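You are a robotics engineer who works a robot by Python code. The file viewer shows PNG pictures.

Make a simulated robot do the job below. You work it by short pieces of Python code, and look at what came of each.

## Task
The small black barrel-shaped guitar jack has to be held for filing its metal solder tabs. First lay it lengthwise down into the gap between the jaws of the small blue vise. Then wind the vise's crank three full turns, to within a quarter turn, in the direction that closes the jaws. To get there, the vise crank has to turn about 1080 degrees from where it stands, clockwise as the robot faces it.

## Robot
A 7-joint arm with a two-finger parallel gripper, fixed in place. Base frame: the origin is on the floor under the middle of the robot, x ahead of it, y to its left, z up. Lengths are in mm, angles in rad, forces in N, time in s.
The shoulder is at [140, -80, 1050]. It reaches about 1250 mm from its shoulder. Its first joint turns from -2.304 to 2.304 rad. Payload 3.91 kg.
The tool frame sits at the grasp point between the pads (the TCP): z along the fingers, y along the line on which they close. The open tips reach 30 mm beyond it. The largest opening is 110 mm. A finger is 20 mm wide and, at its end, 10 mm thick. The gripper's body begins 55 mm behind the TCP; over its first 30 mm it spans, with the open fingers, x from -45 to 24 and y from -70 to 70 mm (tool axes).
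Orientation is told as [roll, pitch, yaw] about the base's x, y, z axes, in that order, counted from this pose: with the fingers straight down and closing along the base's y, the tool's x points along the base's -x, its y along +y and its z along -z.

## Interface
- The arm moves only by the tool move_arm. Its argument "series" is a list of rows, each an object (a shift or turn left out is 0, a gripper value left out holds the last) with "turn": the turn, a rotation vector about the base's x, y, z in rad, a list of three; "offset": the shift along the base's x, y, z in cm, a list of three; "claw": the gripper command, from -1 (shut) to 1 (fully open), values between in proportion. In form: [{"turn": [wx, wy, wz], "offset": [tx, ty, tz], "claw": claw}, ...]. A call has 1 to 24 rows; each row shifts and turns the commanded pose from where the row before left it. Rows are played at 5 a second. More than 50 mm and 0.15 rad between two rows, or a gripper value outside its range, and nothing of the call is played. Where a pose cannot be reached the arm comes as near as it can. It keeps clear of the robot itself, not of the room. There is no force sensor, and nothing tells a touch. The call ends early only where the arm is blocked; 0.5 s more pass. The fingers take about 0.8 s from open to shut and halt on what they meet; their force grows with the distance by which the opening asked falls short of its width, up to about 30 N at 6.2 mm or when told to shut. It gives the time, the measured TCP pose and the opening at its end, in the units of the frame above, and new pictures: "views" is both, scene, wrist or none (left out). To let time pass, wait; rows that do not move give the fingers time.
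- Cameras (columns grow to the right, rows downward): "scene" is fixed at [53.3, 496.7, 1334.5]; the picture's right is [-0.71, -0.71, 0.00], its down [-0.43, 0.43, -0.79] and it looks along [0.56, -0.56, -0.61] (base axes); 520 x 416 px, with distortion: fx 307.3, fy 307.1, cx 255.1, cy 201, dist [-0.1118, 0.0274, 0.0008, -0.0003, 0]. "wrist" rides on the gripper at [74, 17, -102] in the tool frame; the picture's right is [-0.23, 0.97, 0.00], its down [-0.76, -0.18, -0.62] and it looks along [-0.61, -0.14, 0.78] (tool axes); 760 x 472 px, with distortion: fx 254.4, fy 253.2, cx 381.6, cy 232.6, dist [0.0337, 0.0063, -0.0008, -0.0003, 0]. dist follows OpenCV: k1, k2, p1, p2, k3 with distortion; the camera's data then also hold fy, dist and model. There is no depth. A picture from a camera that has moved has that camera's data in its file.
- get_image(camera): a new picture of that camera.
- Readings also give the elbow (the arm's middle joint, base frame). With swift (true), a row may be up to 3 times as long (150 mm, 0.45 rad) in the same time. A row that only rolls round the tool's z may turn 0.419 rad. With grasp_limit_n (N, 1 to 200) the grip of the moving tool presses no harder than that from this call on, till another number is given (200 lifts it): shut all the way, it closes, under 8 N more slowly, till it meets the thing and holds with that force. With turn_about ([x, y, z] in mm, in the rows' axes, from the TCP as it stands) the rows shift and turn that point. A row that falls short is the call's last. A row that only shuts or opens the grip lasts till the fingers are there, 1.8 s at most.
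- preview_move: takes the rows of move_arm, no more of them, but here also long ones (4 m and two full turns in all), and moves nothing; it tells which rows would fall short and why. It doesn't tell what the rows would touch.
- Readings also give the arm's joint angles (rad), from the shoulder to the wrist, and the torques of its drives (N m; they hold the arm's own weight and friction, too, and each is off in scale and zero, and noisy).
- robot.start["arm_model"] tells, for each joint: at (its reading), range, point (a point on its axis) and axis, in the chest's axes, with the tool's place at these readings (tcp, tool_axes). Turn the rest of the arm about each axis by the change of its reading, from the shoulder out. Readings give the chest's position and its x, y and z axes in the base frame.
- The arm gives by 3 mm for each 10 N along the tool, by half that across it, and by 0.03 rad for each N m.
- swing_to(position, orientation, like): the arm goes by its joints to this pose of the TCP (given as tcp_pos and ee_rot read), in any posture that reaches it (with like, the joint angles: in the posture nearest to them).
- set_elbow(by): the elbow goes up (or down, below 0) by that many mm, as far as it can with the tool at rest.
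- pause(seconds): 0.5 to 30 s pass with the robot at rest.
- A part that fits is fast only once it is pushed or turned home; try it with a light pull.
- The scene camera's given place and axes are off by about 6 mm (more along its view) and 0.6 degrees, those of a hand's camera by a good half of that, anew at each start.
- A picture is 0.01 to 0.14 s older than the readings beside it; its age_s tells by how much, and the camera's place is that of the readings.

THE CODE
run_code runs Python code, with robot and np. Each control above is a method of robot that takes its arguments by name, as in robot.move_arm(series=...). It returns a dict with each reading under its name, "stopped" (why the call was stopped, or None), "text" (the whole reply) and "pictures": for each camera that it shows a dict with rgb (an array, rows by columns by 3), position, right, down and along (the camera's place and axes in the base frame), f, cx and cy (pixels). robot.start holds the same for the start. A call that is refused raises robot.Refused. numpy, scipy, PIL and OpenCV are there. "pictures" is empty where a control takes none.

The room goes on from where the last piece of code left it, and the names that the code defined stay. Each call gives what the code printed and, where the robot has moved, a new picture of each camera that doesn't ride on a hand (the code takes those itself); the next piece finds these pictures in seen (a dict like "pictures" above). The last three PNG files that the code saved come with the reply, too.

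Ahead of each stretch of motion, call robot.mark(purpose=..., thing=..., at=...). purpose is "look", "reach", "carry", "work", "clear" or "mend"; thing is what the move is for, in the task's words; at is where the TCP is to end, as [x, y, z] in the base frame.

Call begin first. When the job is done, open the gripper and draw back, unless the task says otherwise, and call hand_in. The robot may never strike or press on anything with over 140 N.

Request:
begin()

```text
The code runs in /workdir/runs/start0.
t: 0.0
tcp_pos: [705.1, 174.1, 1079.4]
ee_rot: [0.0, 0.002, 0.0]
finger_gap: 110.0
joint angles: [-0.417, 0.29, 0.007, 1.943, -0.002, 0.908, 0.426]
joint torques: [-1.68, -40.45, -3.26, -10.53, 0.61, 0.0, 0.1]
elbow: [320.3, -1.5, 1555.6]
chest position: [140.6, -0.3, 1048.2]
chest axes: [[1.0, -0.0002, -0.0001], [0.0002, 1.0, 0.0], [0.0001, 0.0, 1.0]]
at 0 s; pictures: scene
```

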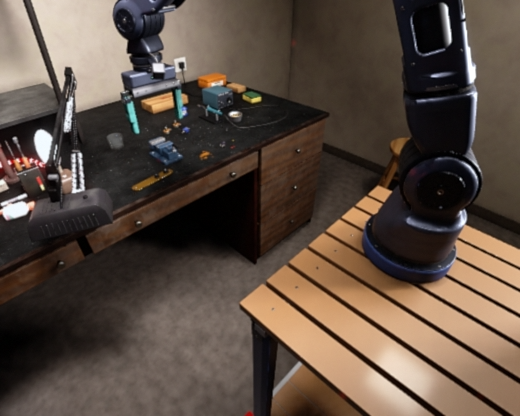

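```python
import numpy as np, cv2
from PIL import Image
print(robot.start.keys())
print(robot.start['text'])
print(robot.start['arm_model'])
w=robot.get_image(camera='wrist')
s=robot.get_image(camera='scene')
print(w.keys()); print(w['text'])
W0=w['pictures']['wrist']; S0=s['pictures']['scene']
print({k:v for k,v in W0.items() if k!='rgb'})
print({k:v for k,v in S0.items() if k!='rgb'})
Image.fromarray(W0['rgb']).resize((1520,944),Image.LANCZOS).save('w0.png')
Image.fromarray(S0['rgb'][60:220,90:290]).resize((1400,1120),Image.BICUBIC).save('s0.png')
```

```text
dict_keys(['stopped', 'text', 't', 'tcp_pos', 'ee_rot', 'finger_gap', 'joint angles', 'joint torques', 'elbow', 'chest position', 'chest axes', 'pictures', 'arm_model'])
t: 0.0
tcp_pos: [705.1, 174.1, 1079.4]
ee_rot: [0.0, 0.002, 0.0]
finger_gap: 110.0
joint angles: [-0.417, 0.29, 0.007, 1.943, -0.002, 0.908, 0.426]
joint torques: [-1.68, -40.45, -3.26, -10.53, 0.61, 0.0, 0.1]
elbow: [320.3, -1.5, 1555.6]
chest position: [140.6, -0.3, 1048.2]
chest axes: [[1.0, -0.0002, -0.0001], [0.0002, 1.0, 0.0], [0.0001, 0.0, 1.0]]
{'at': [-0.41748, 0.29007, 0.00628, 1.94308, -0.00244, 0.90757, 0.42534], 'range': [[-2.25147, 2.25147], [-1.46608, 2.05949], [-2.56563, 2.56563], [0.03491, 2.56563], [-2.86234, 2.86234], [-2.00713, 2.00713], [-3.00197, 3.00197]], 'point': [[-0.1, -80.0, -169.8], [-0.1, -80.0, 0.2], [42.3, -61.2, 155.7], [180.2, 0.3, 505.7], [320.0, 63.5, 442.6], [563.9, 173.9, 233.8], [563.9, 173.9, 163.8]], 'axis': [[0.0001, 0.0, -1.0], [-0.4055, 0.9141, 0.0], [0.2614, 0.116, 0.9582], [-0.4111, 0.9116, 0.0018], [0.7184, 0.3252, -0.6149], [-0.4125, 0.911, -0.0001], [0.0009, 0.0003, -1.0]], 'slides': [False, False, False, False, False, False, False], 'tcp': [564.0, 173.9, 28.8], 'tool_axes': [[-1.0, 0.0002, -0.0009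], [0.0002, 1.0, 0.0003], [0.0009, 0.0003, -1.0]]}
dict_keys(['stopped', 'text', 'taken', 'pictures'])
taken
{'position': array([ 631.2,  190.2, 1181.4]), 'right': array([0.2279, 0.9737, 0.0019]), 'down': array([ 0.7608, -0.1793,  0.6238]), 'along': array([ 0.6077, -0.1407, -0.7816]), 'f': 254.4, 'cx': 381.6, 'cy': 232.6, 'fy': 253.2, 'dist': array([ 0.0337,  0.0063, -0.0008, -0.0003,  0.    ]), 'model': 'radial', 'age_s': 0.032}
{'position': array([  53.3,  496.7, 1334.5]), 'right': array([-0.707 , -0.7072,  0.    ]), 'down': array([-0.4308,  0.4307, -0.7931]), 'along': array([ 0.5608, -0.5607, -0.6091]), 'f': 307.3, 'cx': 255.1, 'cy': 201.0, 'fy': 307.1, 'dist': array([-0.1118,  0.0274,  0.0008, -0.0003,  0.    ]), 'model': 'radial', 'age_s': 0.108}
at 0 s; pictures: w0.png, s0.png
```

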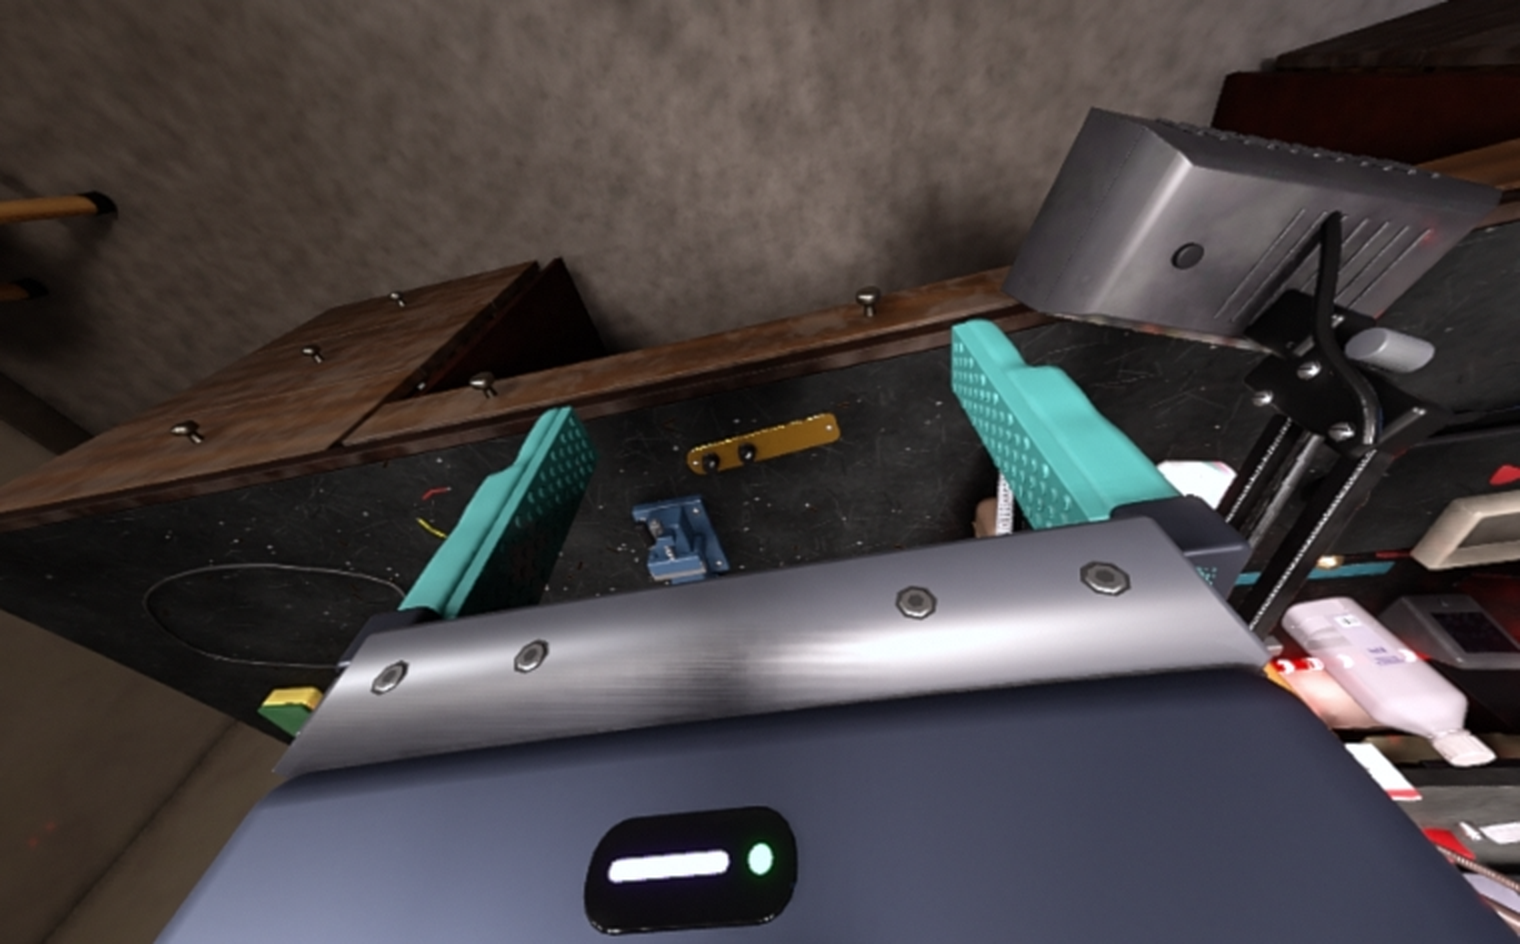

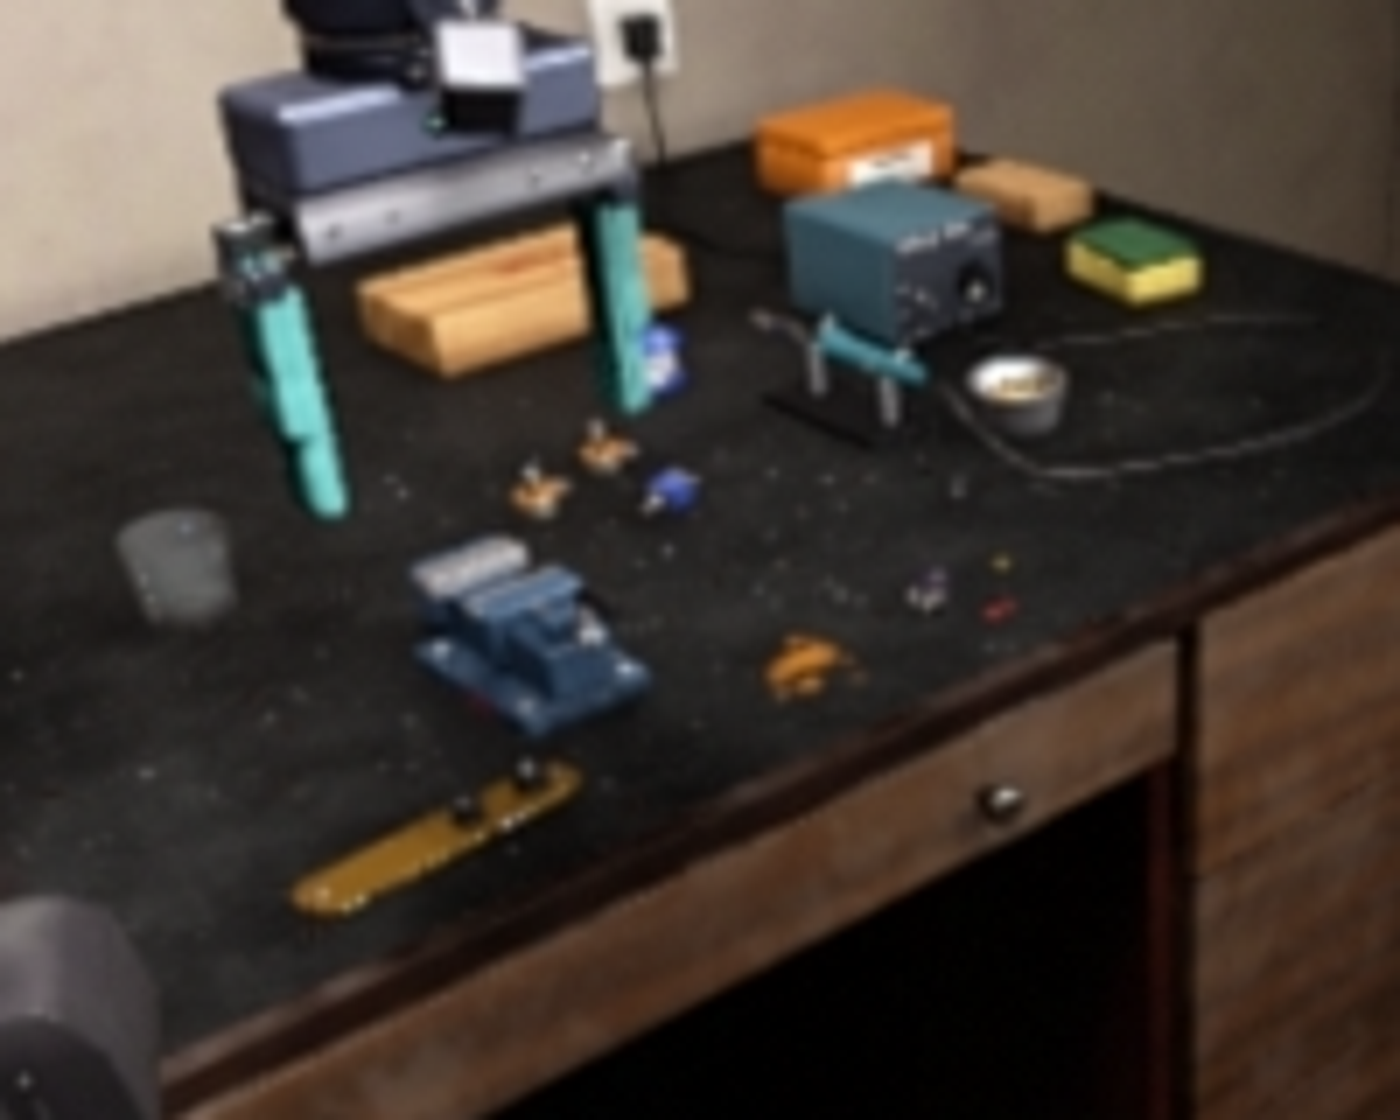

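```python
from scipy.spatial.transform import Rotation as Rot
def K(c): return np.array([[c['f'],0,c['cx']],[0,c.get('fy',c['f']),c['cy']],[0,0,1.]])
def Rc(c):
    R=np.array([c['right'],c['down'],c['along']],float)
    u,s_,vt=np.linalg.svd(R); return u@vt
def ray(c,uv):
    p=cv2.undistortPointsIter(np.array([[uv]],float),K(c),np.array(c['dist'],float),None,None,(cv2.TERM_CRITERIA_COUNT|cv2.TERM_CRITERIA_EPS,50,1e-9))[0,0]
    d=Rc(c).T@np.array([p[0],p[1],1.]); return np.array(c['position'],float),d/np.linalg.norm(d)
def proj(c,P):
    P=np.atleast_2d(np.array(P,float)); X=(P-np.array(c['position']))@Rc(c).T
    uv,_=cv2.projectPoints(X,np.zeros(3),np.zeros(3),K(c),np.array(c['dist'],float)); return uv[:,0]
def onz(c,uv,z):
    o,d=ray(c,uv); return o+d*(z-o[2])/d[2]
def tri(obs):
    A=np.zeros((3,3));b=np.zeros(3)
    for c,uv in obs:
        o,d=ray(c,uv);M=np.eye(3)-np.outer(d,d);A+=M;b+=M@o
    P=np.linalg.solve(A,b)
    return P,[np.round(proj(c,P)[0]-uv,1) for c,uv in obs]
def zoom(c,x0,y0,x1,y1,name,sc=None,gam=1.0,step=10,pts=None,rot=False):
    im=c['rgb'][y0:y1,x0:x1].astype(float)/255
    im=(np.clip(im,0,1)**gam*255).astype(np.uint8)
    if sc is None: sc=int(min(1400/(x1-x0),1100/(y1-y0)))
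    im=cv2.resize(im,None,fx=sc,fy=sc,interpolation=cv2.INTER_CUBIC)
    im=np.ascontiguousarray(im)
    for x in range((x0//step+1)*step,x1,step):
        X=int((x-x0+.5)*sc); cv2.line(im,(X,0),(X,10),(255,255,0),1); cv2.putText(im,str(x),(X-14,24),0,.45,(255,255,0),1)
    for y in range((y0//step+1)*step,y1,step):
        Y=int((y-y0+.5)*sc); cv2.line(im,(0,Y),(10,Y),(255,255,0),1); cv2.putText(im,str(y),(12,Y+5),0,.45,(255,255,0),1)
    if pts is not None:
        for p in pts: cv2.circle(im,(int((p[0]-x0+.5)*sc),int((p[1]-y0+.5)*sc)),3,(255,0,0),-1)
    Image.fromarray(im).save(name); print(name,'scale',sc,'origin',x0,y0)
zoom(W0,300,190,430,300,'a.png',gam=.6)
zoom(S0,125,115,235,200,'b.png',gam=.6)
```

```text
a.png scale 10 origin 300 190
b.png scale 12 origin 125 115
at 0 s; pictures: a.png, b.png
```

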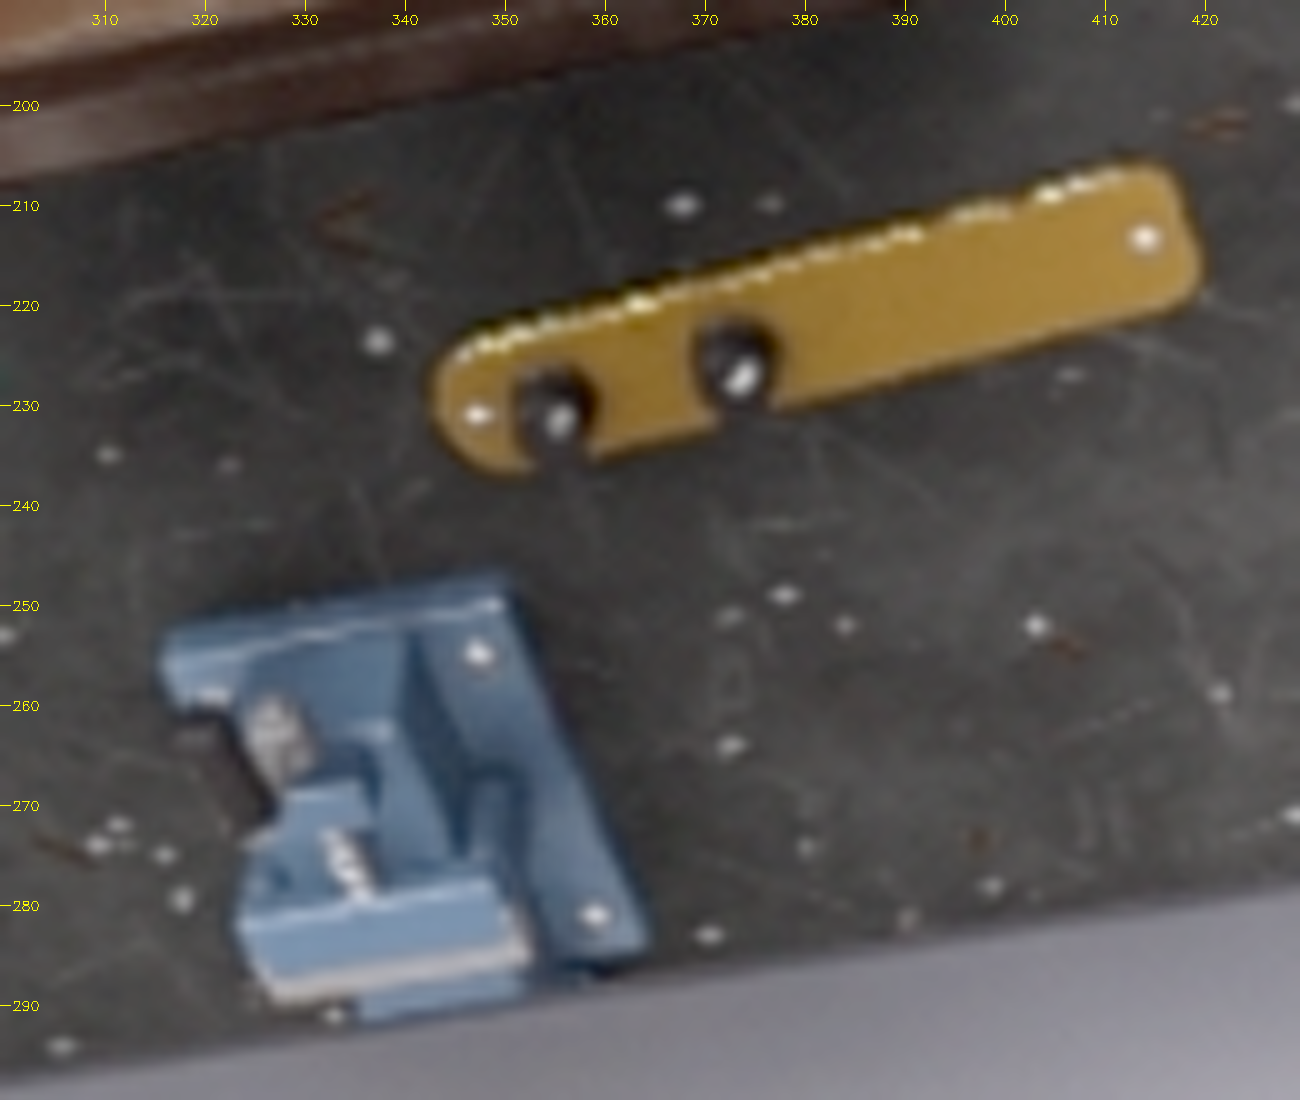

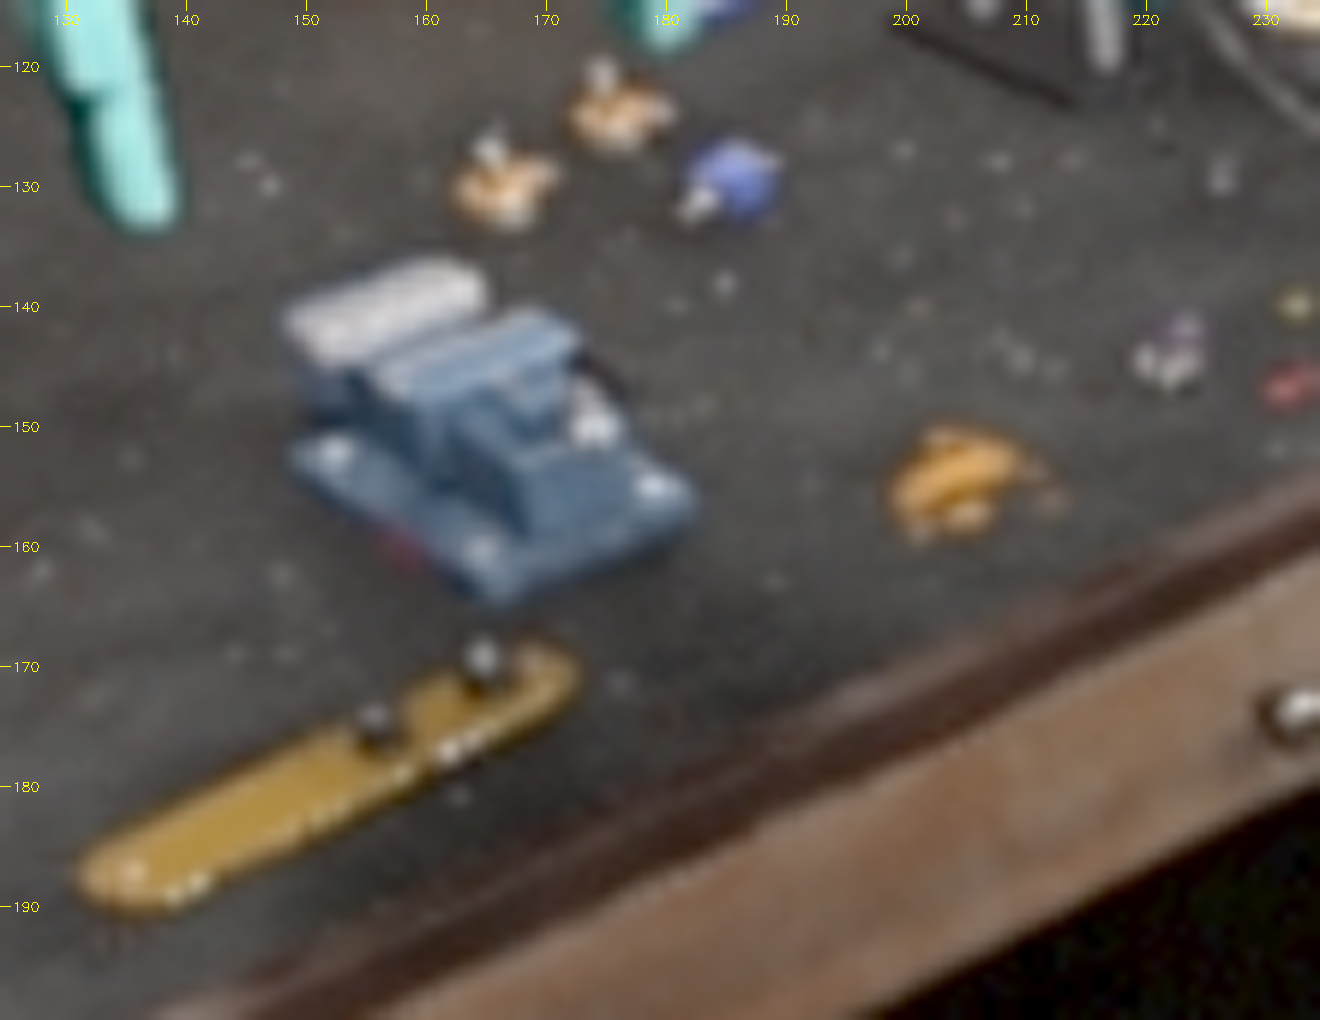

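```python
for n,a,b in [('plL',(414,213.2),(135.5,187)),('plR',(347.3,231),(168.5,169.5)),('vF+',(347.4,254.8),(164.5,160.3)),('vB+',(359,281),(152.5,152.2)),('vF-',(321,259),(179,155)),('hub',(326.5,262),(174,150)),('k1',(355.5,231.5),(164.8,169.3)),('k2',(373.7,227.2),(155.6,174.3))]:
    print(n,tri([(W0,np.array(a)),(S0,np.array(b))]))
zoom(S0,60,60,340,240,'a.png',gam=.5,step=20)
zoom(W0,60,150,420,380,'b.png',gam=.5,step=20)
```

```text
plL (array([932.89415444, 188.91747977, 749.42715103]), [array([0.2, 0.1]), array([0.1, 0. ])])
plR (array([947.94954962,  44.43435674, 748.92288201]), [array([1.7, 0.4]), array([ 1. , -0.1])])
vF+ (array([1012.2278297 ,   22.86172101,  752.47432497]), [array([1. , 0.3]), array([ 0.7, -0.1])])
vB+ (array([1109.53924367,   21.09271443,  749.78942724]), [array([0.5, 0.2]), array([0.4, 0. ])])
vF- (array([1013.57709266,  -43.20211131,  748.95154872]), [array([1. , 0.1]), array([ 0.6, -0.2])])
hub (array([984.69769315, -10.00223694, 794.6030253 ]), [array([1.3, 0.2]), array([ 0.7, -0.2])])
k1 (array([945.45809201,  62.25549944, 758.29345305]), [array([0.7, 0.2]), array([ 0.5, -0. ])])
k2 (array([945.68600786, 101.38480529, 754.57071581]), [array([0.5, 0.2]), array([0.3, 0. ])])
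a.png scale 5 origin 60 60
b.png scale 3 origin 60 150
at 0 s; pictures: a.png, b.png
```

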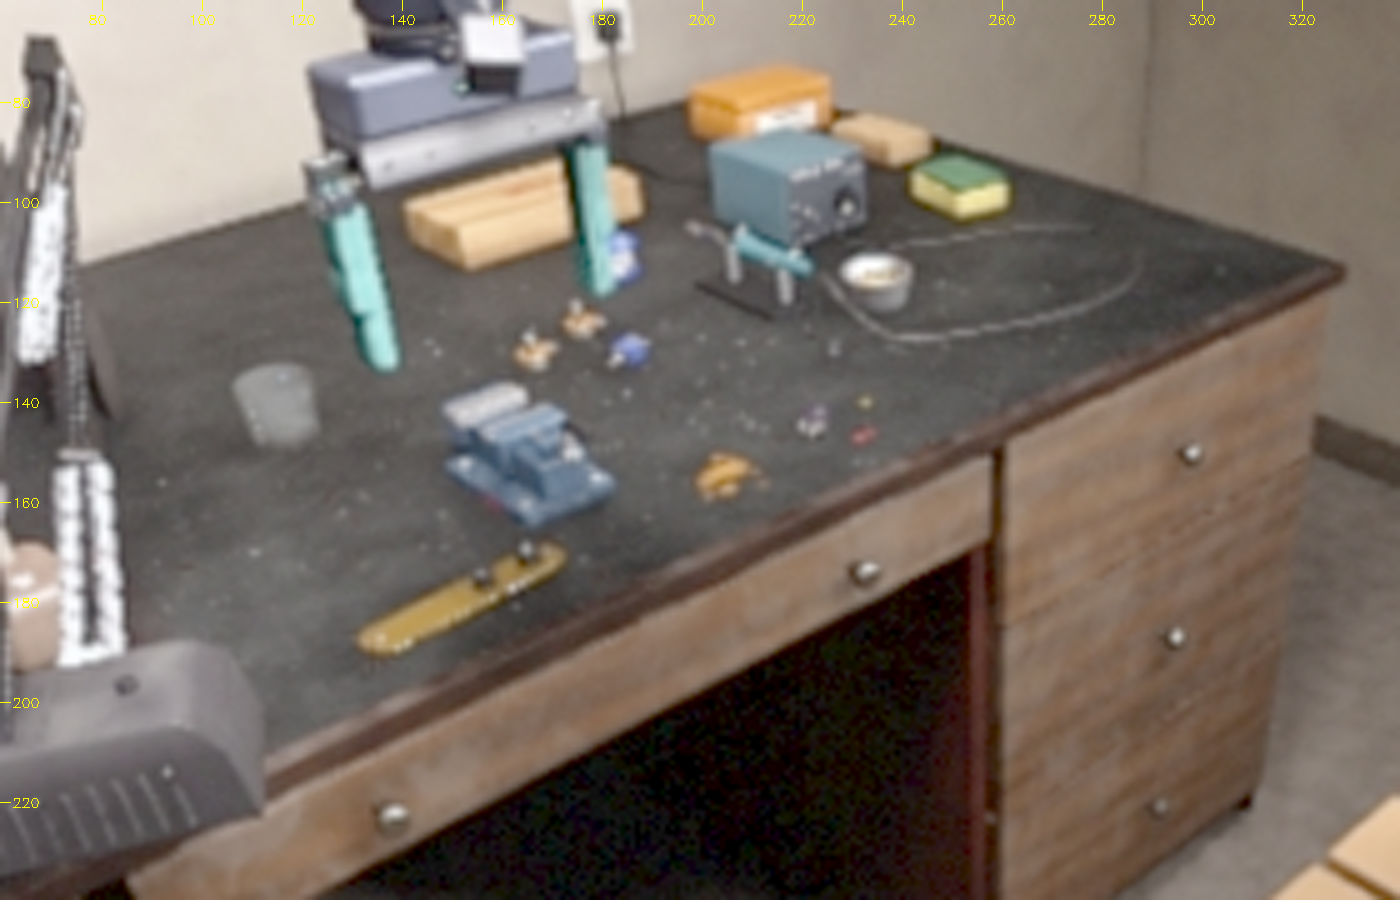

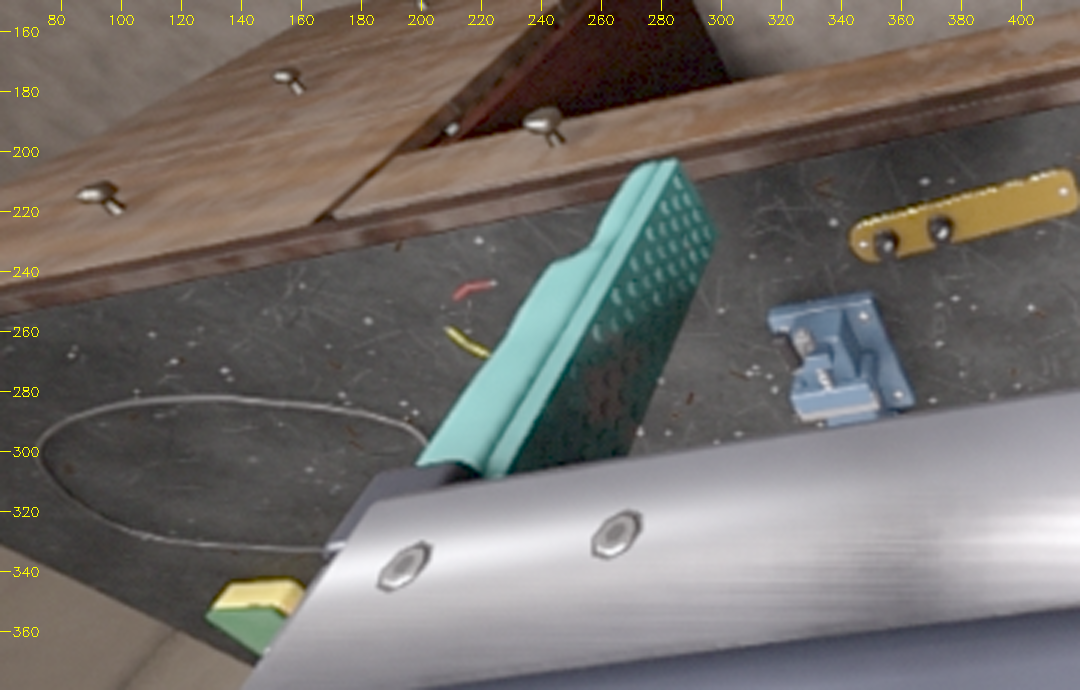

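```python
ims=[robot.get_image(camera='scene')['pictures']['scene']['rgb'].astype(float) for i in range(8)]
Sm=dict(S0); Sm['rgb']=np.clip(np.mean(ims,0),0,255).astype(np.uint8)
zoom(Sm,185,115,250,170,'a.png',gam=.5,step=5)
zoom(Sm,140,125,195,170,'b.png',gam=.5,step=5)
for n,uv in [('cand',(222,144)),('orange',(204,155)),('blue',(186,130)),('pot',(166,130)),('pot2',(176,124)),('thing',(226,129)),('cup',(116,147)),('red',(232,146.5))]:
    P=onz(S0,uv,750); print(n,P.round(),proj(W0,P))
```

```text
a.png scale 20 origin 185 115
b.png scale 24 origin 140 125
cand [ 963. -219.  750.] [[242.09984823 256.91519749]]
orange [ 941. -109.  750.] [[281.85000676 241.79053945]]
blue [1188. -194.  750.] [[294.50531407 310.72858637]]
pot [1256. -130.  750.] [[324.34819106 320.7438763 ]]
pot2 [1281. -200.  750.] [[305.6612529  328.20950355]]
thing [1065. -328.  750.] [[225.79300568 291.20977858]]
cup [1267.  108.  750.] [[403.7552131  311.83859666]]
red [ 917. -233.  750.] [[224.20132064 243.36334985]]
at 0 s; pictures: a.png, b.png
```

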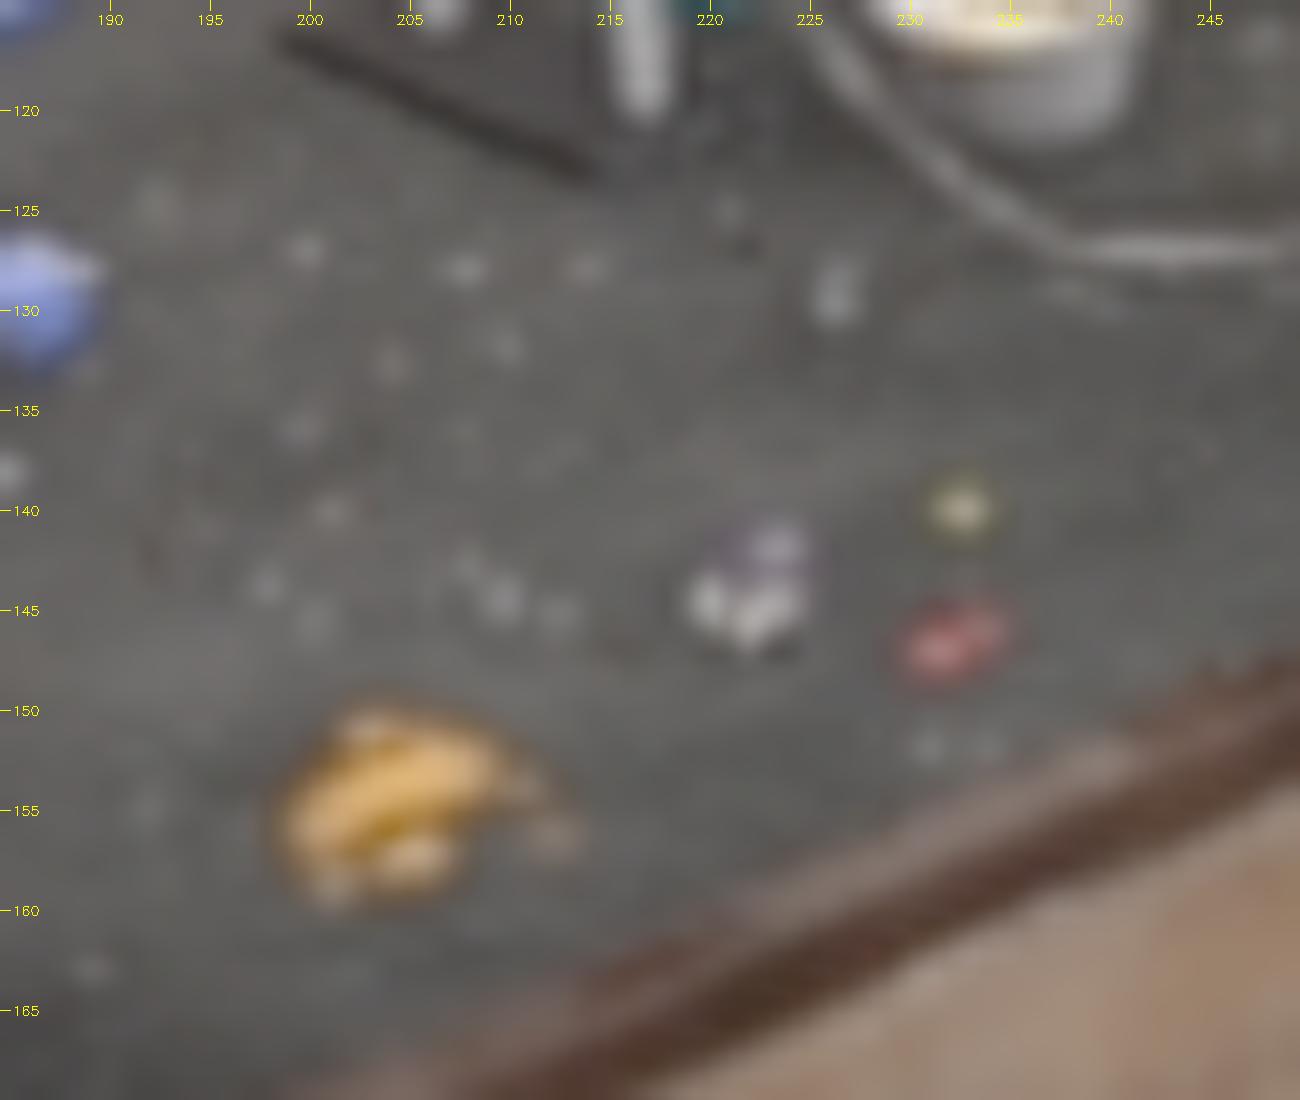

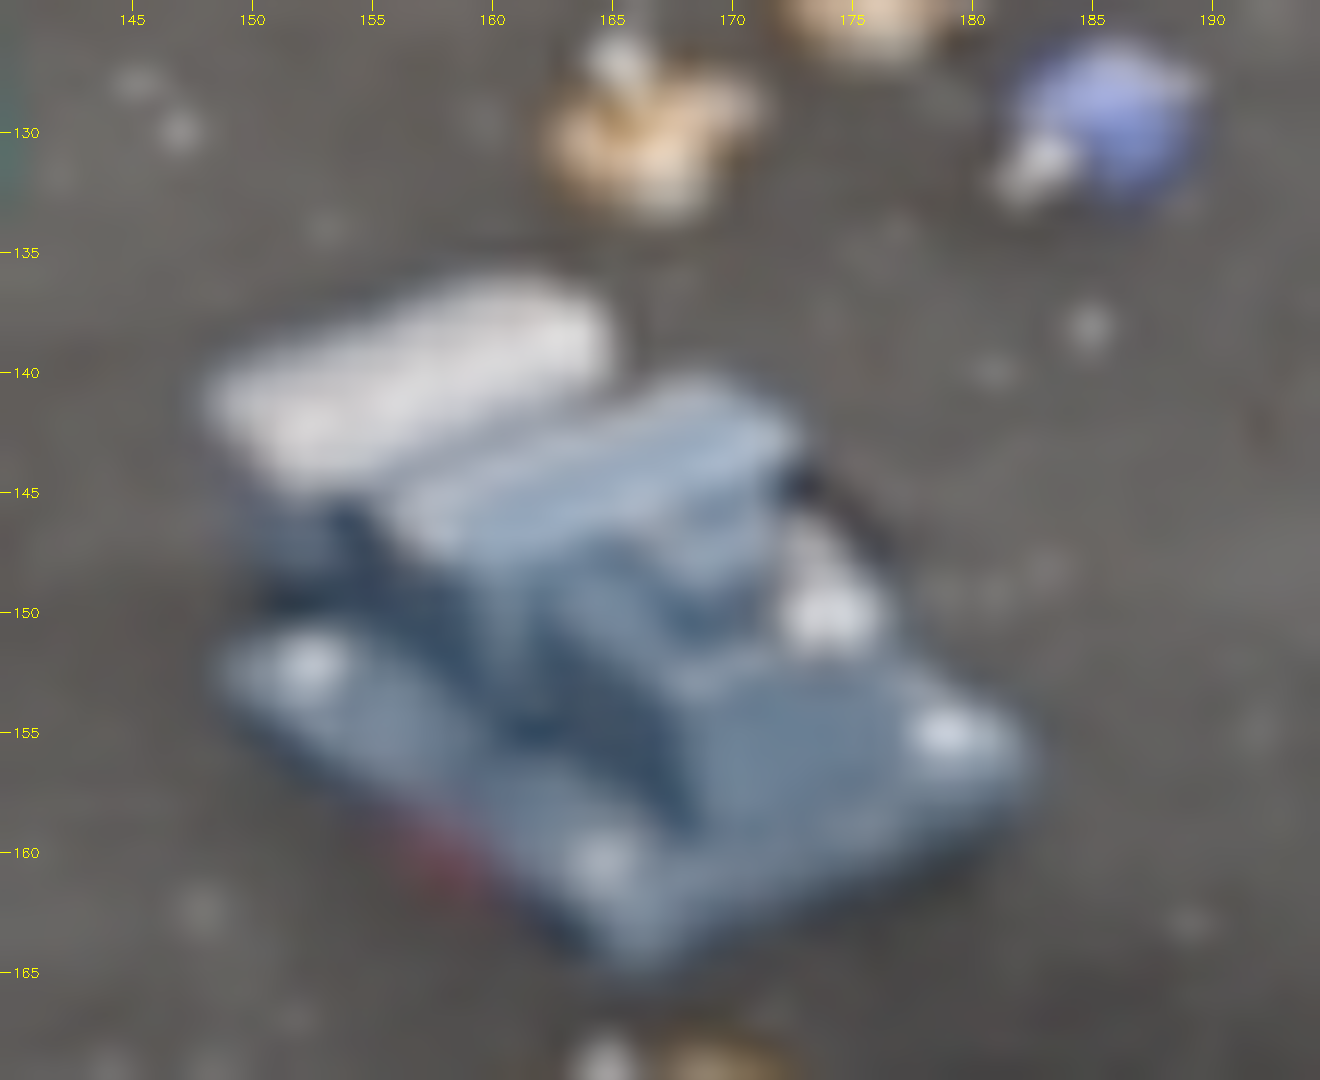

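```python
R0=np.diag([-1.,1,-1])
def Rof(e): return Rot.from_euler('xyz',e).as_matrix()@R0
def eof(R): return Rot.from_matrix(R@R0).as_euler('xyz')
cur={'p':np.array(robot.start['tcp_pos'],float),'R':Rof([0,0.001,0]),'claw':1.0}
def claw_of(g): return float(np.clip(g/55-1,-1,1))
def rows_from(poses,start=None):
    st=start or cur
    p,R=st['p'].copy(),st['R'].copy(); rows=[]
    for q,Q,c in poses:
        r={'offset':[float(v) for v in (np.array(q)-p)/10],'turn':[float(v) for v in Rot.from_matrix(Q@R.T).as_rotvec()]}
        if c is not None: r['claw']=float(c)
        rows.append(r); p,R=np.array(q,float),Q
    return rows
def line(p1,R1=None,gap=None,n=None,vmax=40,wmax=.12,start=None):
    st=start or cur
    p0,Ra=st['p'],st['R']; R1=Ra if R1 is None else R1; p1=np.array(p1,float)
    rv=Rot.from_matrix(R1@Ra.T).as_rotvec()
    if n is None: n=max(2,int(np.ceil(1.3*max(np.linalg.norm(p1-p0)/vmax,np.linalg.norm(rv)/wmax))))
    t=np.arange(1,n+1)/n; s=0.5*t+0.5*(0.5-0.5*np.cos(np.pi*t))
    c1=None if gap is None else claw_of(gap)
    return [(p0+(p1-p0)*a,Rot.from_rotvec(rv*a).as_matrix()@Ra,None if c1 is None else st['claw']+(c1-st['claw'])*a) for a in s]
def endof(poses,start=None):
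    st=start or cur
    cl=[c for _,_,c in poses if c is not None]
    return {'p':np.array(poses[-1][0],float),'R':poses[-1][1],'claw':cl[-1] if cl else st['claw']}
LOG=[]
def play(poses,views='both',**kw):
    global last
    r=robot.move_arm(series=rows_from(poses),views=views,**kw); last=r
    cur.update(endof(poses)); LOG.append(r)
    print('stopped',r['stopped'],'| t',r['t'],'tcp',r['tcp_pos'],'cmd',cur['p'].round(1),'rot',r['ee_rot'],'cmd',eof(cur['R']).round(3),'gap',r['finger_gap'])
    print('  q',r['joint angles'],'tau',r['joint torques'])
    return r
def avg(cam,n=6):
    cs=[robot.get_image(camera=cam)['pictures'][cam] for i in range(n)]
    c=dict(cs[-1]); c['rgb']=np.clip(np.mean([k['rgb'].astype(float) for k in cs],0)+.5,0,255).astype(np.uint8); return c
def full(c,name,gam=.7,sc=2):
    im=((c['rgb']/255.)**gam*255).astype(np.uint8)
    Image.fromarray(im).resize((im.shape[1]*sc,im.shape[0]*sc),Image.LANCZOS).save(name)
robot.mark(purpose='reach',thing='guitar jack',at=[963,-219,775])
r=play(line([860,-50,920],Rof([0,0,0]),gap=80))
W1=avg('wrist'); full(W1,'w.png')
print(proj(W1,[[963,-219,750],[985,-10,795]]))
```

```text
stopped None | t 2.8 tcp [860.4, -49.2, 918.3] cmd [860. -50. 920.] rot [0.004, -0.004, 0.0] cmd [0. 0. 0.] gap 80.1
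  q [-0.068, 0.623, -0.035, 1.782, 0.035, 0.735, 0.012] tau [-2.15, -56.01, -4.14, -9.3, 0.49, -0.09, 0.15]
[[276.15381644 231.9721422 ]
 [439.53714618 238.39038534]]
at 3 s; pictures: scene, w.png
```

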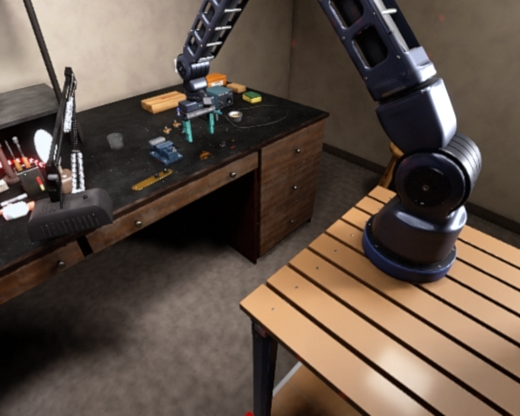

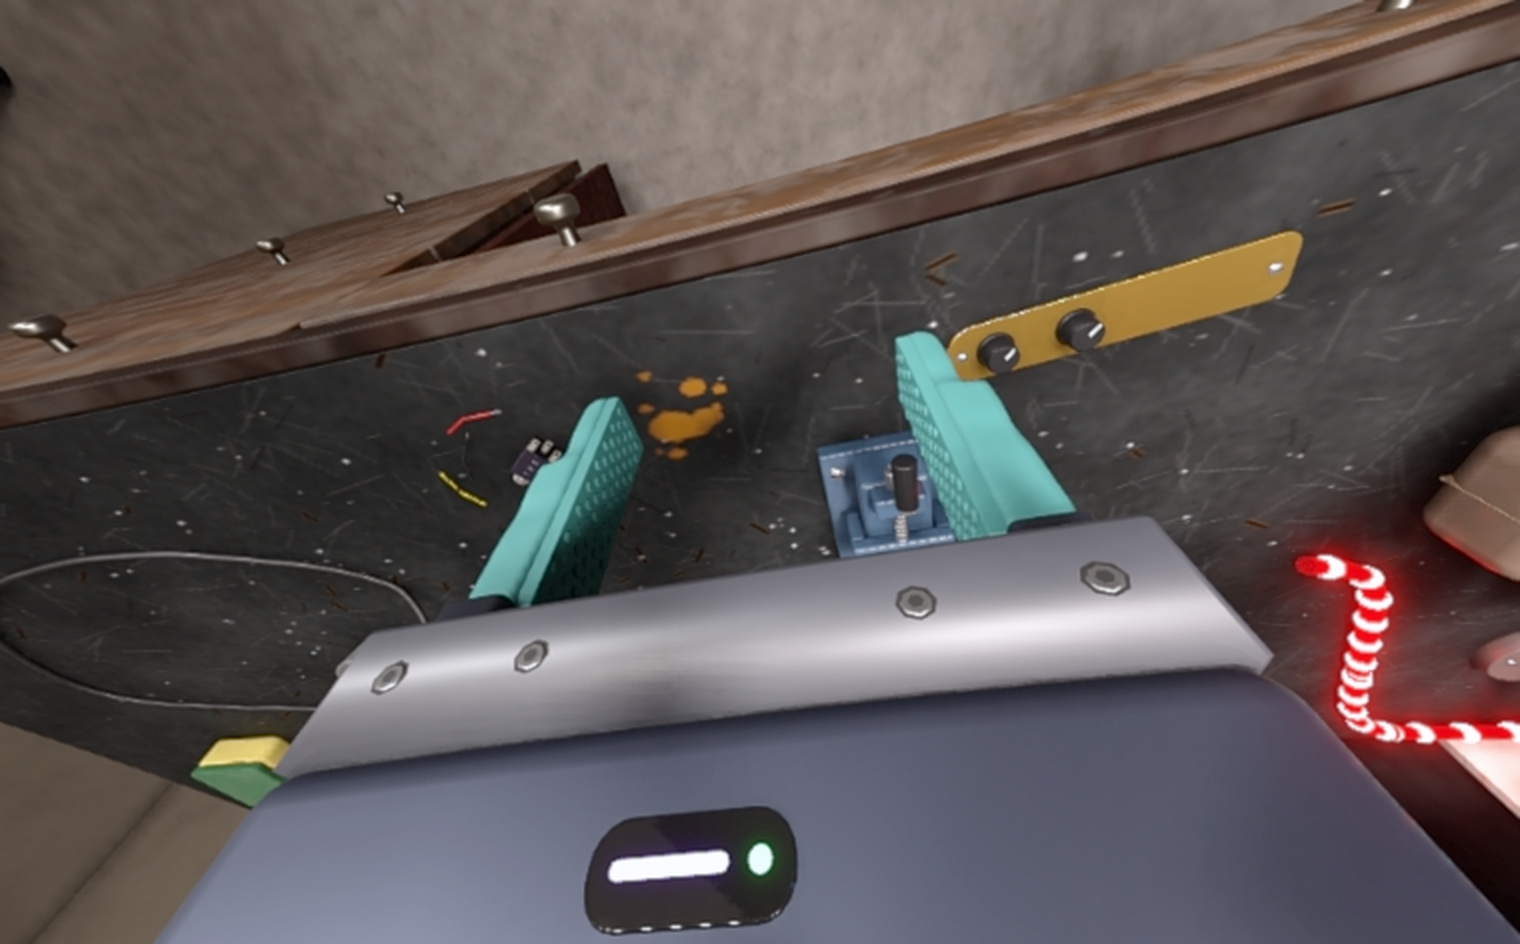

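```python
zoom(W1,400,205,490,285,'a.png',gam=.6,step=5)
zoom(W1,235,200,305,260,'b.png',gam=.6,step=5)
S1=avg('scene')
```

```text
a.png scale 13 origin 400 205
b.png scale 18 origin 235 200
at 3 s; pictures: a.png, b.png
```

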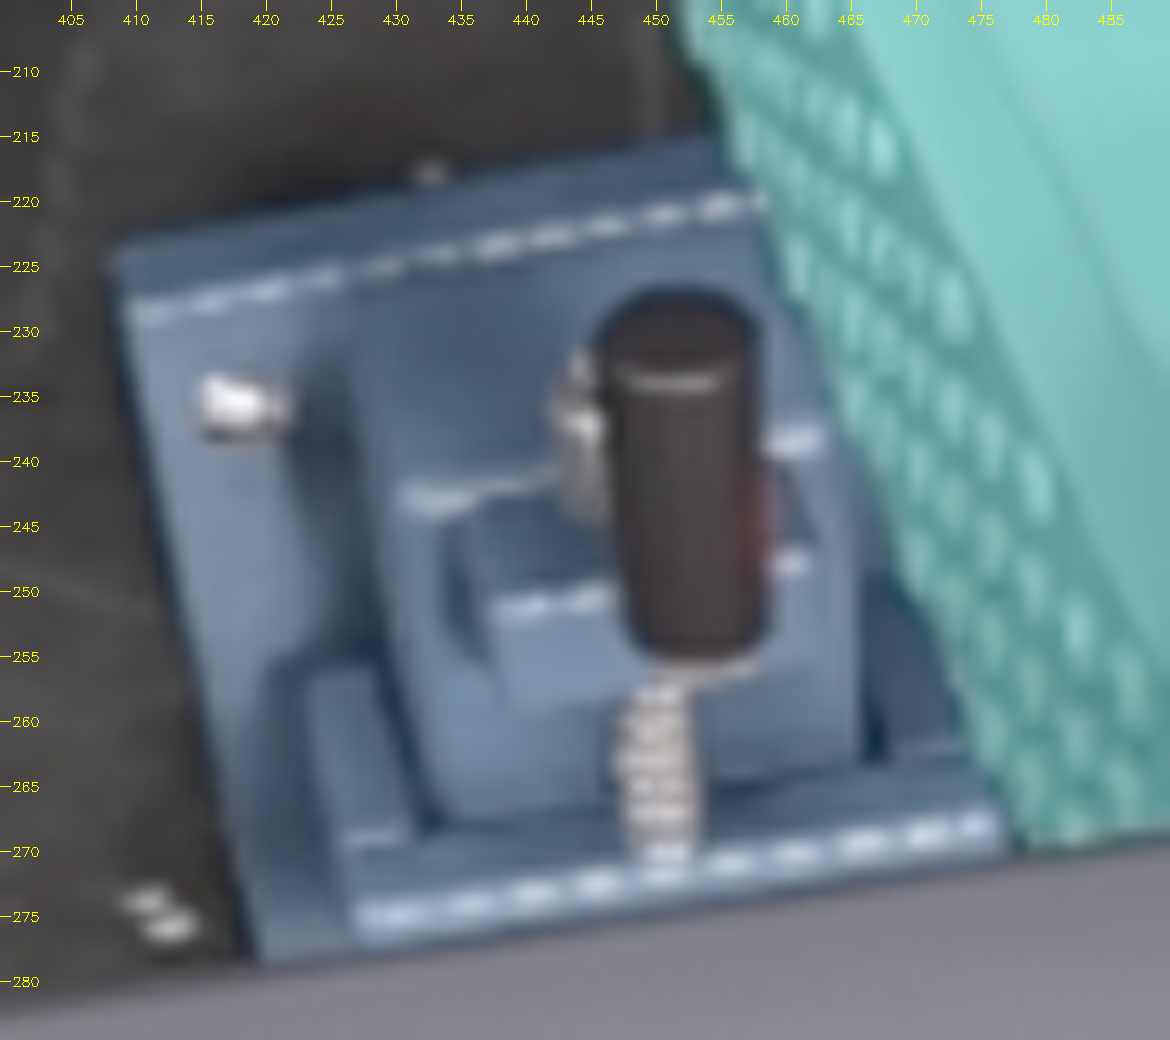

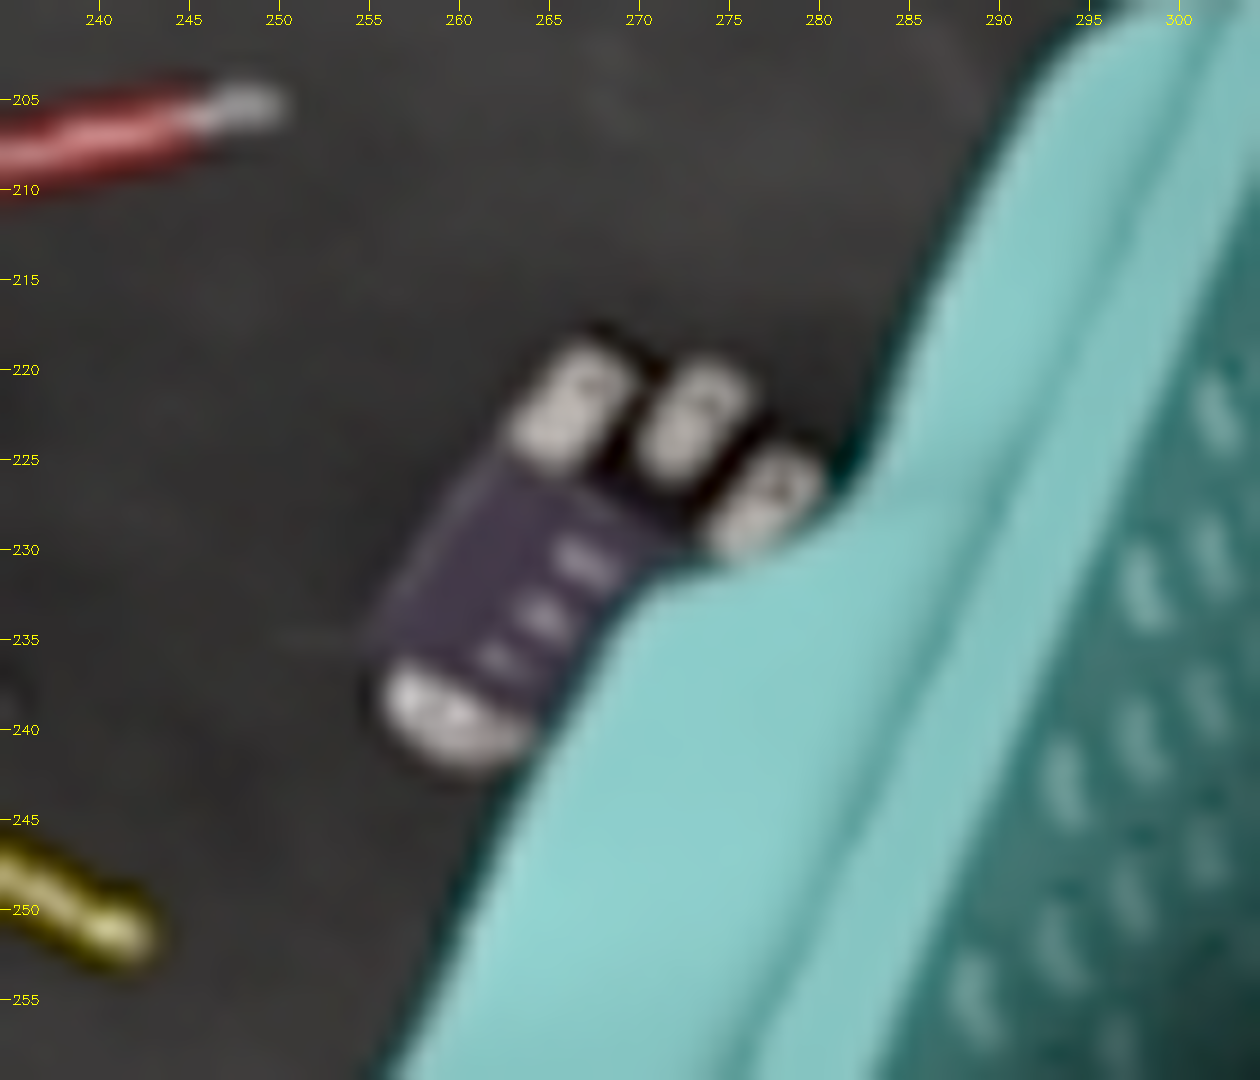

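```python
def blob(c,uv,r=3):
    g=c['rgb'].astype(float).mean(2); u,v=int(round(uv[0])),int(round(uv[1]))
    p=g[v-r:v+r+1,u-r:u+r+1]; j,i=np.unravel_index(p.argmax(),p.shape); u+=i-r; v+=j-r
    p=g[v-2:v+3,u-2:u+3]; p=np.clip(p-(np.median(g[v-4:v+5,u-4:u+5])*.6+.4*p.max()),0,None)
    yy,xx=np.mgrid[-2:3,-2:3]; return np.array([u+(p*xx).sum()/p.sum(),v+(p*yy).sum()/p.sum()])
for n,a,b in [('plL',(414,213.2),(637.5,133.5)),('plR',(347.3,231),(480.5,178)),('speck',(367.7,210),(540,128)),('speck2',(337.3,223.6),(466,162)),('speck3',(219.5,229.5),(240.5,176)),('redtip',(223.5,244),(248,205.4)),('speck4',(378,249),(522.5,217)),('speck5',(403,252),(565,222))]:
    a=blob(W0,a,2);b=blob(W1,b,2);P,e=tri([(W0,a),(W1,b)]);print(n,P.round(1),e)
print('vF-',tri([(W0,np.array((321,259))),(W1,np.array((418,235.7)))]))
for z in (750,756,762):
  print(z)
  for n,uv in [('tabL',(268,219.5)),('tabM',(274.5,220)),('tabR',(278.5,225)),('nose',(259.5,241)),('bodyL0',(262.5,224)),('bodyL1',(254.7,235))]:
    print('  ',n,onz(W1,uv,z).round(1))
print('handle end',tri([(W0,np.array((319.5,262.5))),(W1,np.array((451.6,230.5)))]))
print('handle root',tri([(W0,np.array((325,272))),(W1,np.array((453.3,252.5)))]))
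print('hub end',tri([(W0,np.array((325.8,261))),(W1,np.array((446.5,235))),(S0,np.array((174.3,150.3)))]))
```

```text
plL [924.4 188.7 760.8] [array([-0. , -0.1]), array([0.1, 0.2])]
plR [937.1  45.4 761. ] [array([-0. , -0.1]), array([0.1, 0.2])]
speck [897.2 100.6 758.9] [array([-0. , -0.1]), array([0.1, 0.1])]
speck2 [915.8  30.7 758.4] [array([-0., -0.]), array([0. , 0.1])]
speck3 [ 876.5 -213.7  757. ] [array([-0., -0.]), array([0.1, 0. ])]
redtip [ 913.6 -229.6  756.4] [array([-0.1, -0. ]), array([0.2, 0.1])]
speck4 [1004.9   95.3  757.7] [array([0., 0.]), array([-0., -0.])]
speck5 [1026.9  148.7  757.8] [array([-0., -0.]), array([0., 0.])]
vF- (array([994.44363632, -33.68726055, 770.96713496]), [array([0.1, 0.4]), array([-0.2, -0.6])])
750
   tabL [ 941.7 -219.2  750. ]
   tabM [ 944.3 -211.5  750. ]
   tabR [ 952.9 -210.4  750. ]
   nose [ 972.5 -248.7  750. ]
   bodyL0 [ 946.7 -229.8  750. ]
   bodyL1 [ 961.3 -249.4  750. ]
756
   tabL [ 938.2 -215.1  756. ]
   tabM [ 940.8 -207.6  756. ]
   tabR [ 949.2 -206.5  756. ]
   nose [ 968.4 -243.9  756. ]
   bodyL0 [ 943.1 -225.4  756. ]
   bodyL1 [ 957.4 -244.6  756. ]
762
   tabL [ 934.8 -211.   762. ]
   tabM [ 937.2 -203.6  762. ]
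   tabR [ 945.5 -202.5  762. ]
   nose [ 964.2 -239.1  762. ]
   bodyL0 [ 939.6 -221.   762. ]
   bodyL1 [ 953.5 -239.8  762. ]
handle end (array([941.02562207,  -2.80505468, 838.12018779]), [array([-0.1, -0.4]), array([0.2, 0.9])])
handle root (array([969.64154612,  -2.77857242, 837.27156786]), [array([-0. , -0.3]), array([0.1, 0.5])])
hub end (array([973.71650807,  -4.45516253, 802.03057855]), [array([ 2. , -0.4]), array([-1.6, -1. ]), array([ 0.5, -0.7])])
at 3 s; pictures: none, as the robot has not moved
```

```python
print('front jaw front edge -y',tri([(W0,np.array((323.7,281.7))),(W1,np.array((427,275.2)))]))
print('front jaw front edge +y',tri([(W0,np.array((348.8,277.8))),(W1,np.array((476.5,267.8)))]))
print('base front -y',tri([(W0,np.array((316,256))),(W1,np.array((409.5,228.7)))]))
print('body front top +y',tri([(W0,np.array((338.5,262.3))),(W1,np.array((462.7,238.2)))]))
print('nut front top +y',tri([(W0,np.array((335.5,268))),(W1,np.array((461.5,247.8)))]))
for z in (805,812,820):
    print(z)
    for n,uv in [('silver far -y',(326.7,289.7)),('silver far +y',(352.7,285.6)),('silver near -y',(326,287.7)),('silver near +y',(352,283.7))]: print('  W',n,onz(W0,uv,z).round(1))
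    for n,uv in [('front jaw front edge +y',(159.7,147.7)),('front jaw front -y',(172.5,142.7)),('front silver +y',(155.5,145.3)),('front silver -y',(168.5,140.3)),('rear top back +y',(148,141)),('rear top back -y',(161,136.2)),('rear face low +y',(152,145)),('rear face -y',(165,139))]: print('  S',n,onz(S0,uv,z).round(1))
```

```text
front jaw front edge -y (array([1024.88116253,  -31.58379061,  811.67839132]), [array([0. , 0.2]), array([-0. , -0.4])])
front jaw front edge +y (array([1024.38012045,   26.14648353,  812.47465237]), [array([0. , 0.1]), array([-0. , -0.2])])
base front -y (array([984.47539763, -42.42015214, 767.90396864]), [array([-0., -0.]), array([0. , 0.1])])
body front top +y (array([985.43852765,  14.65633863, 800.4144456 ]), [array([0. , 0.1]), array([-0.1, -0.3])])
nut front top +y (array([986.14129243,   9.84430967, 814.88475431]), [array([0., 0.]), array([-0. , -0.1])])
805
  W silver far -y [1059.2  -38.8  805. ]
  W silver far +y [1059.3   23.5  805. ]
  W silver near -y [1052.1  -37.8  805. ]
  W silver near +y [1052.6   23.9  805. ]
  S front jaw front edge +y [1022.6   29.8  805. ]
  S front jaw front -y [1022.7  -26.4  805. ]
  S front silver +y [1051.8   30.8  805. ]
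  S front silver -y [1052.   -26.8  805. ]
  S rear top back +y [1106.3   32.6  805. ]
  S rear top back -y [1106.3  -25.6  805. ]
  S rear face low +y [1063.9   38.9  805. ]
  S rear face -y [1072.1  -23.3  805. ]
812
  W silver far -y [1051.3  -34.6  812. ]
  W silver far +y [1051.3   26.6  812. ]
  W silver near -y [1044.3  -33.6  812. ]
  W silver near +y [1044.8   27.   812. ]
  S front jaw front edge +y [1009.8   36.   812. ]
  S front jaw front -y [1009.9  -19.5  812. ]
  S front silver +y [1038.6   37.   812. ]
  S front silver -y [1038.8  -19.9  812. ]
  S rear top back +y [1092.4   38.7  812. ]
  S rear top back -y [1092.3  -18.7  812. ]
  S rear face low +y [1050.6   45.   812. ]
  S rear face -y [1058.7  -16.5  812. ]
820
  W silver far -y [1042.2  -29.7  820. ]
  W silver far +y [1042.2   30.1  820. ]
  W silver near -y [1035.4  -28.7  820. ]
  W silver near +y [1035.8   30.5  820. ]
  S front jaw front edge +y [995.2  43.1 820. ]
  S front jaw front -y [995.3 -11.6 820. ]
  S front silver +y [1023.5   44.   820. ]
  S front silver -y [1023.7  -12.   820. ]
  S rear top back +y [1076.5   45.8  820. ]
  S rear top back -y [1076.4  -10.8  820. ]
  S rear face low +y [1035.3   51.9  820. ]
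  S rear face -y [1043.3   -8.6  820. ]
at 3 s; pictures: none, as the robot has not moved
```

```python
robot.mark(purpose='reach',thing='guitar jack',at=[950,-221,790])
r=play(line([949,-221,832],Rof([0,0,0.63]),gap=70),views='none')
W2=avg('wrist'); full(W2,'w.png')
u,v=proj(W2,[950,-221,765])[0].astype(int); zoom(W2,u-60,v-45,u+60,v+45,'a.png',gam=.6,step=5)
```

```text
stopped None | t 4.8 tcp [947.1, -221.5, 832.0] cmd [ 949. -221.  832.] rot [0.003, 0.001, 0.633] cmd [0.   0.   0.63] gap 69.7
  q [0.251, 0.873, 0.12, 1.503, -0.129, 0.777, -0.714] tau [-2.09, -67.54, -1.49, -8.78, 0.51, -0.07, 0.08]
a.png scale 11 origin 318 121
at 5 s; pictures: scene, w.png, a.png
```

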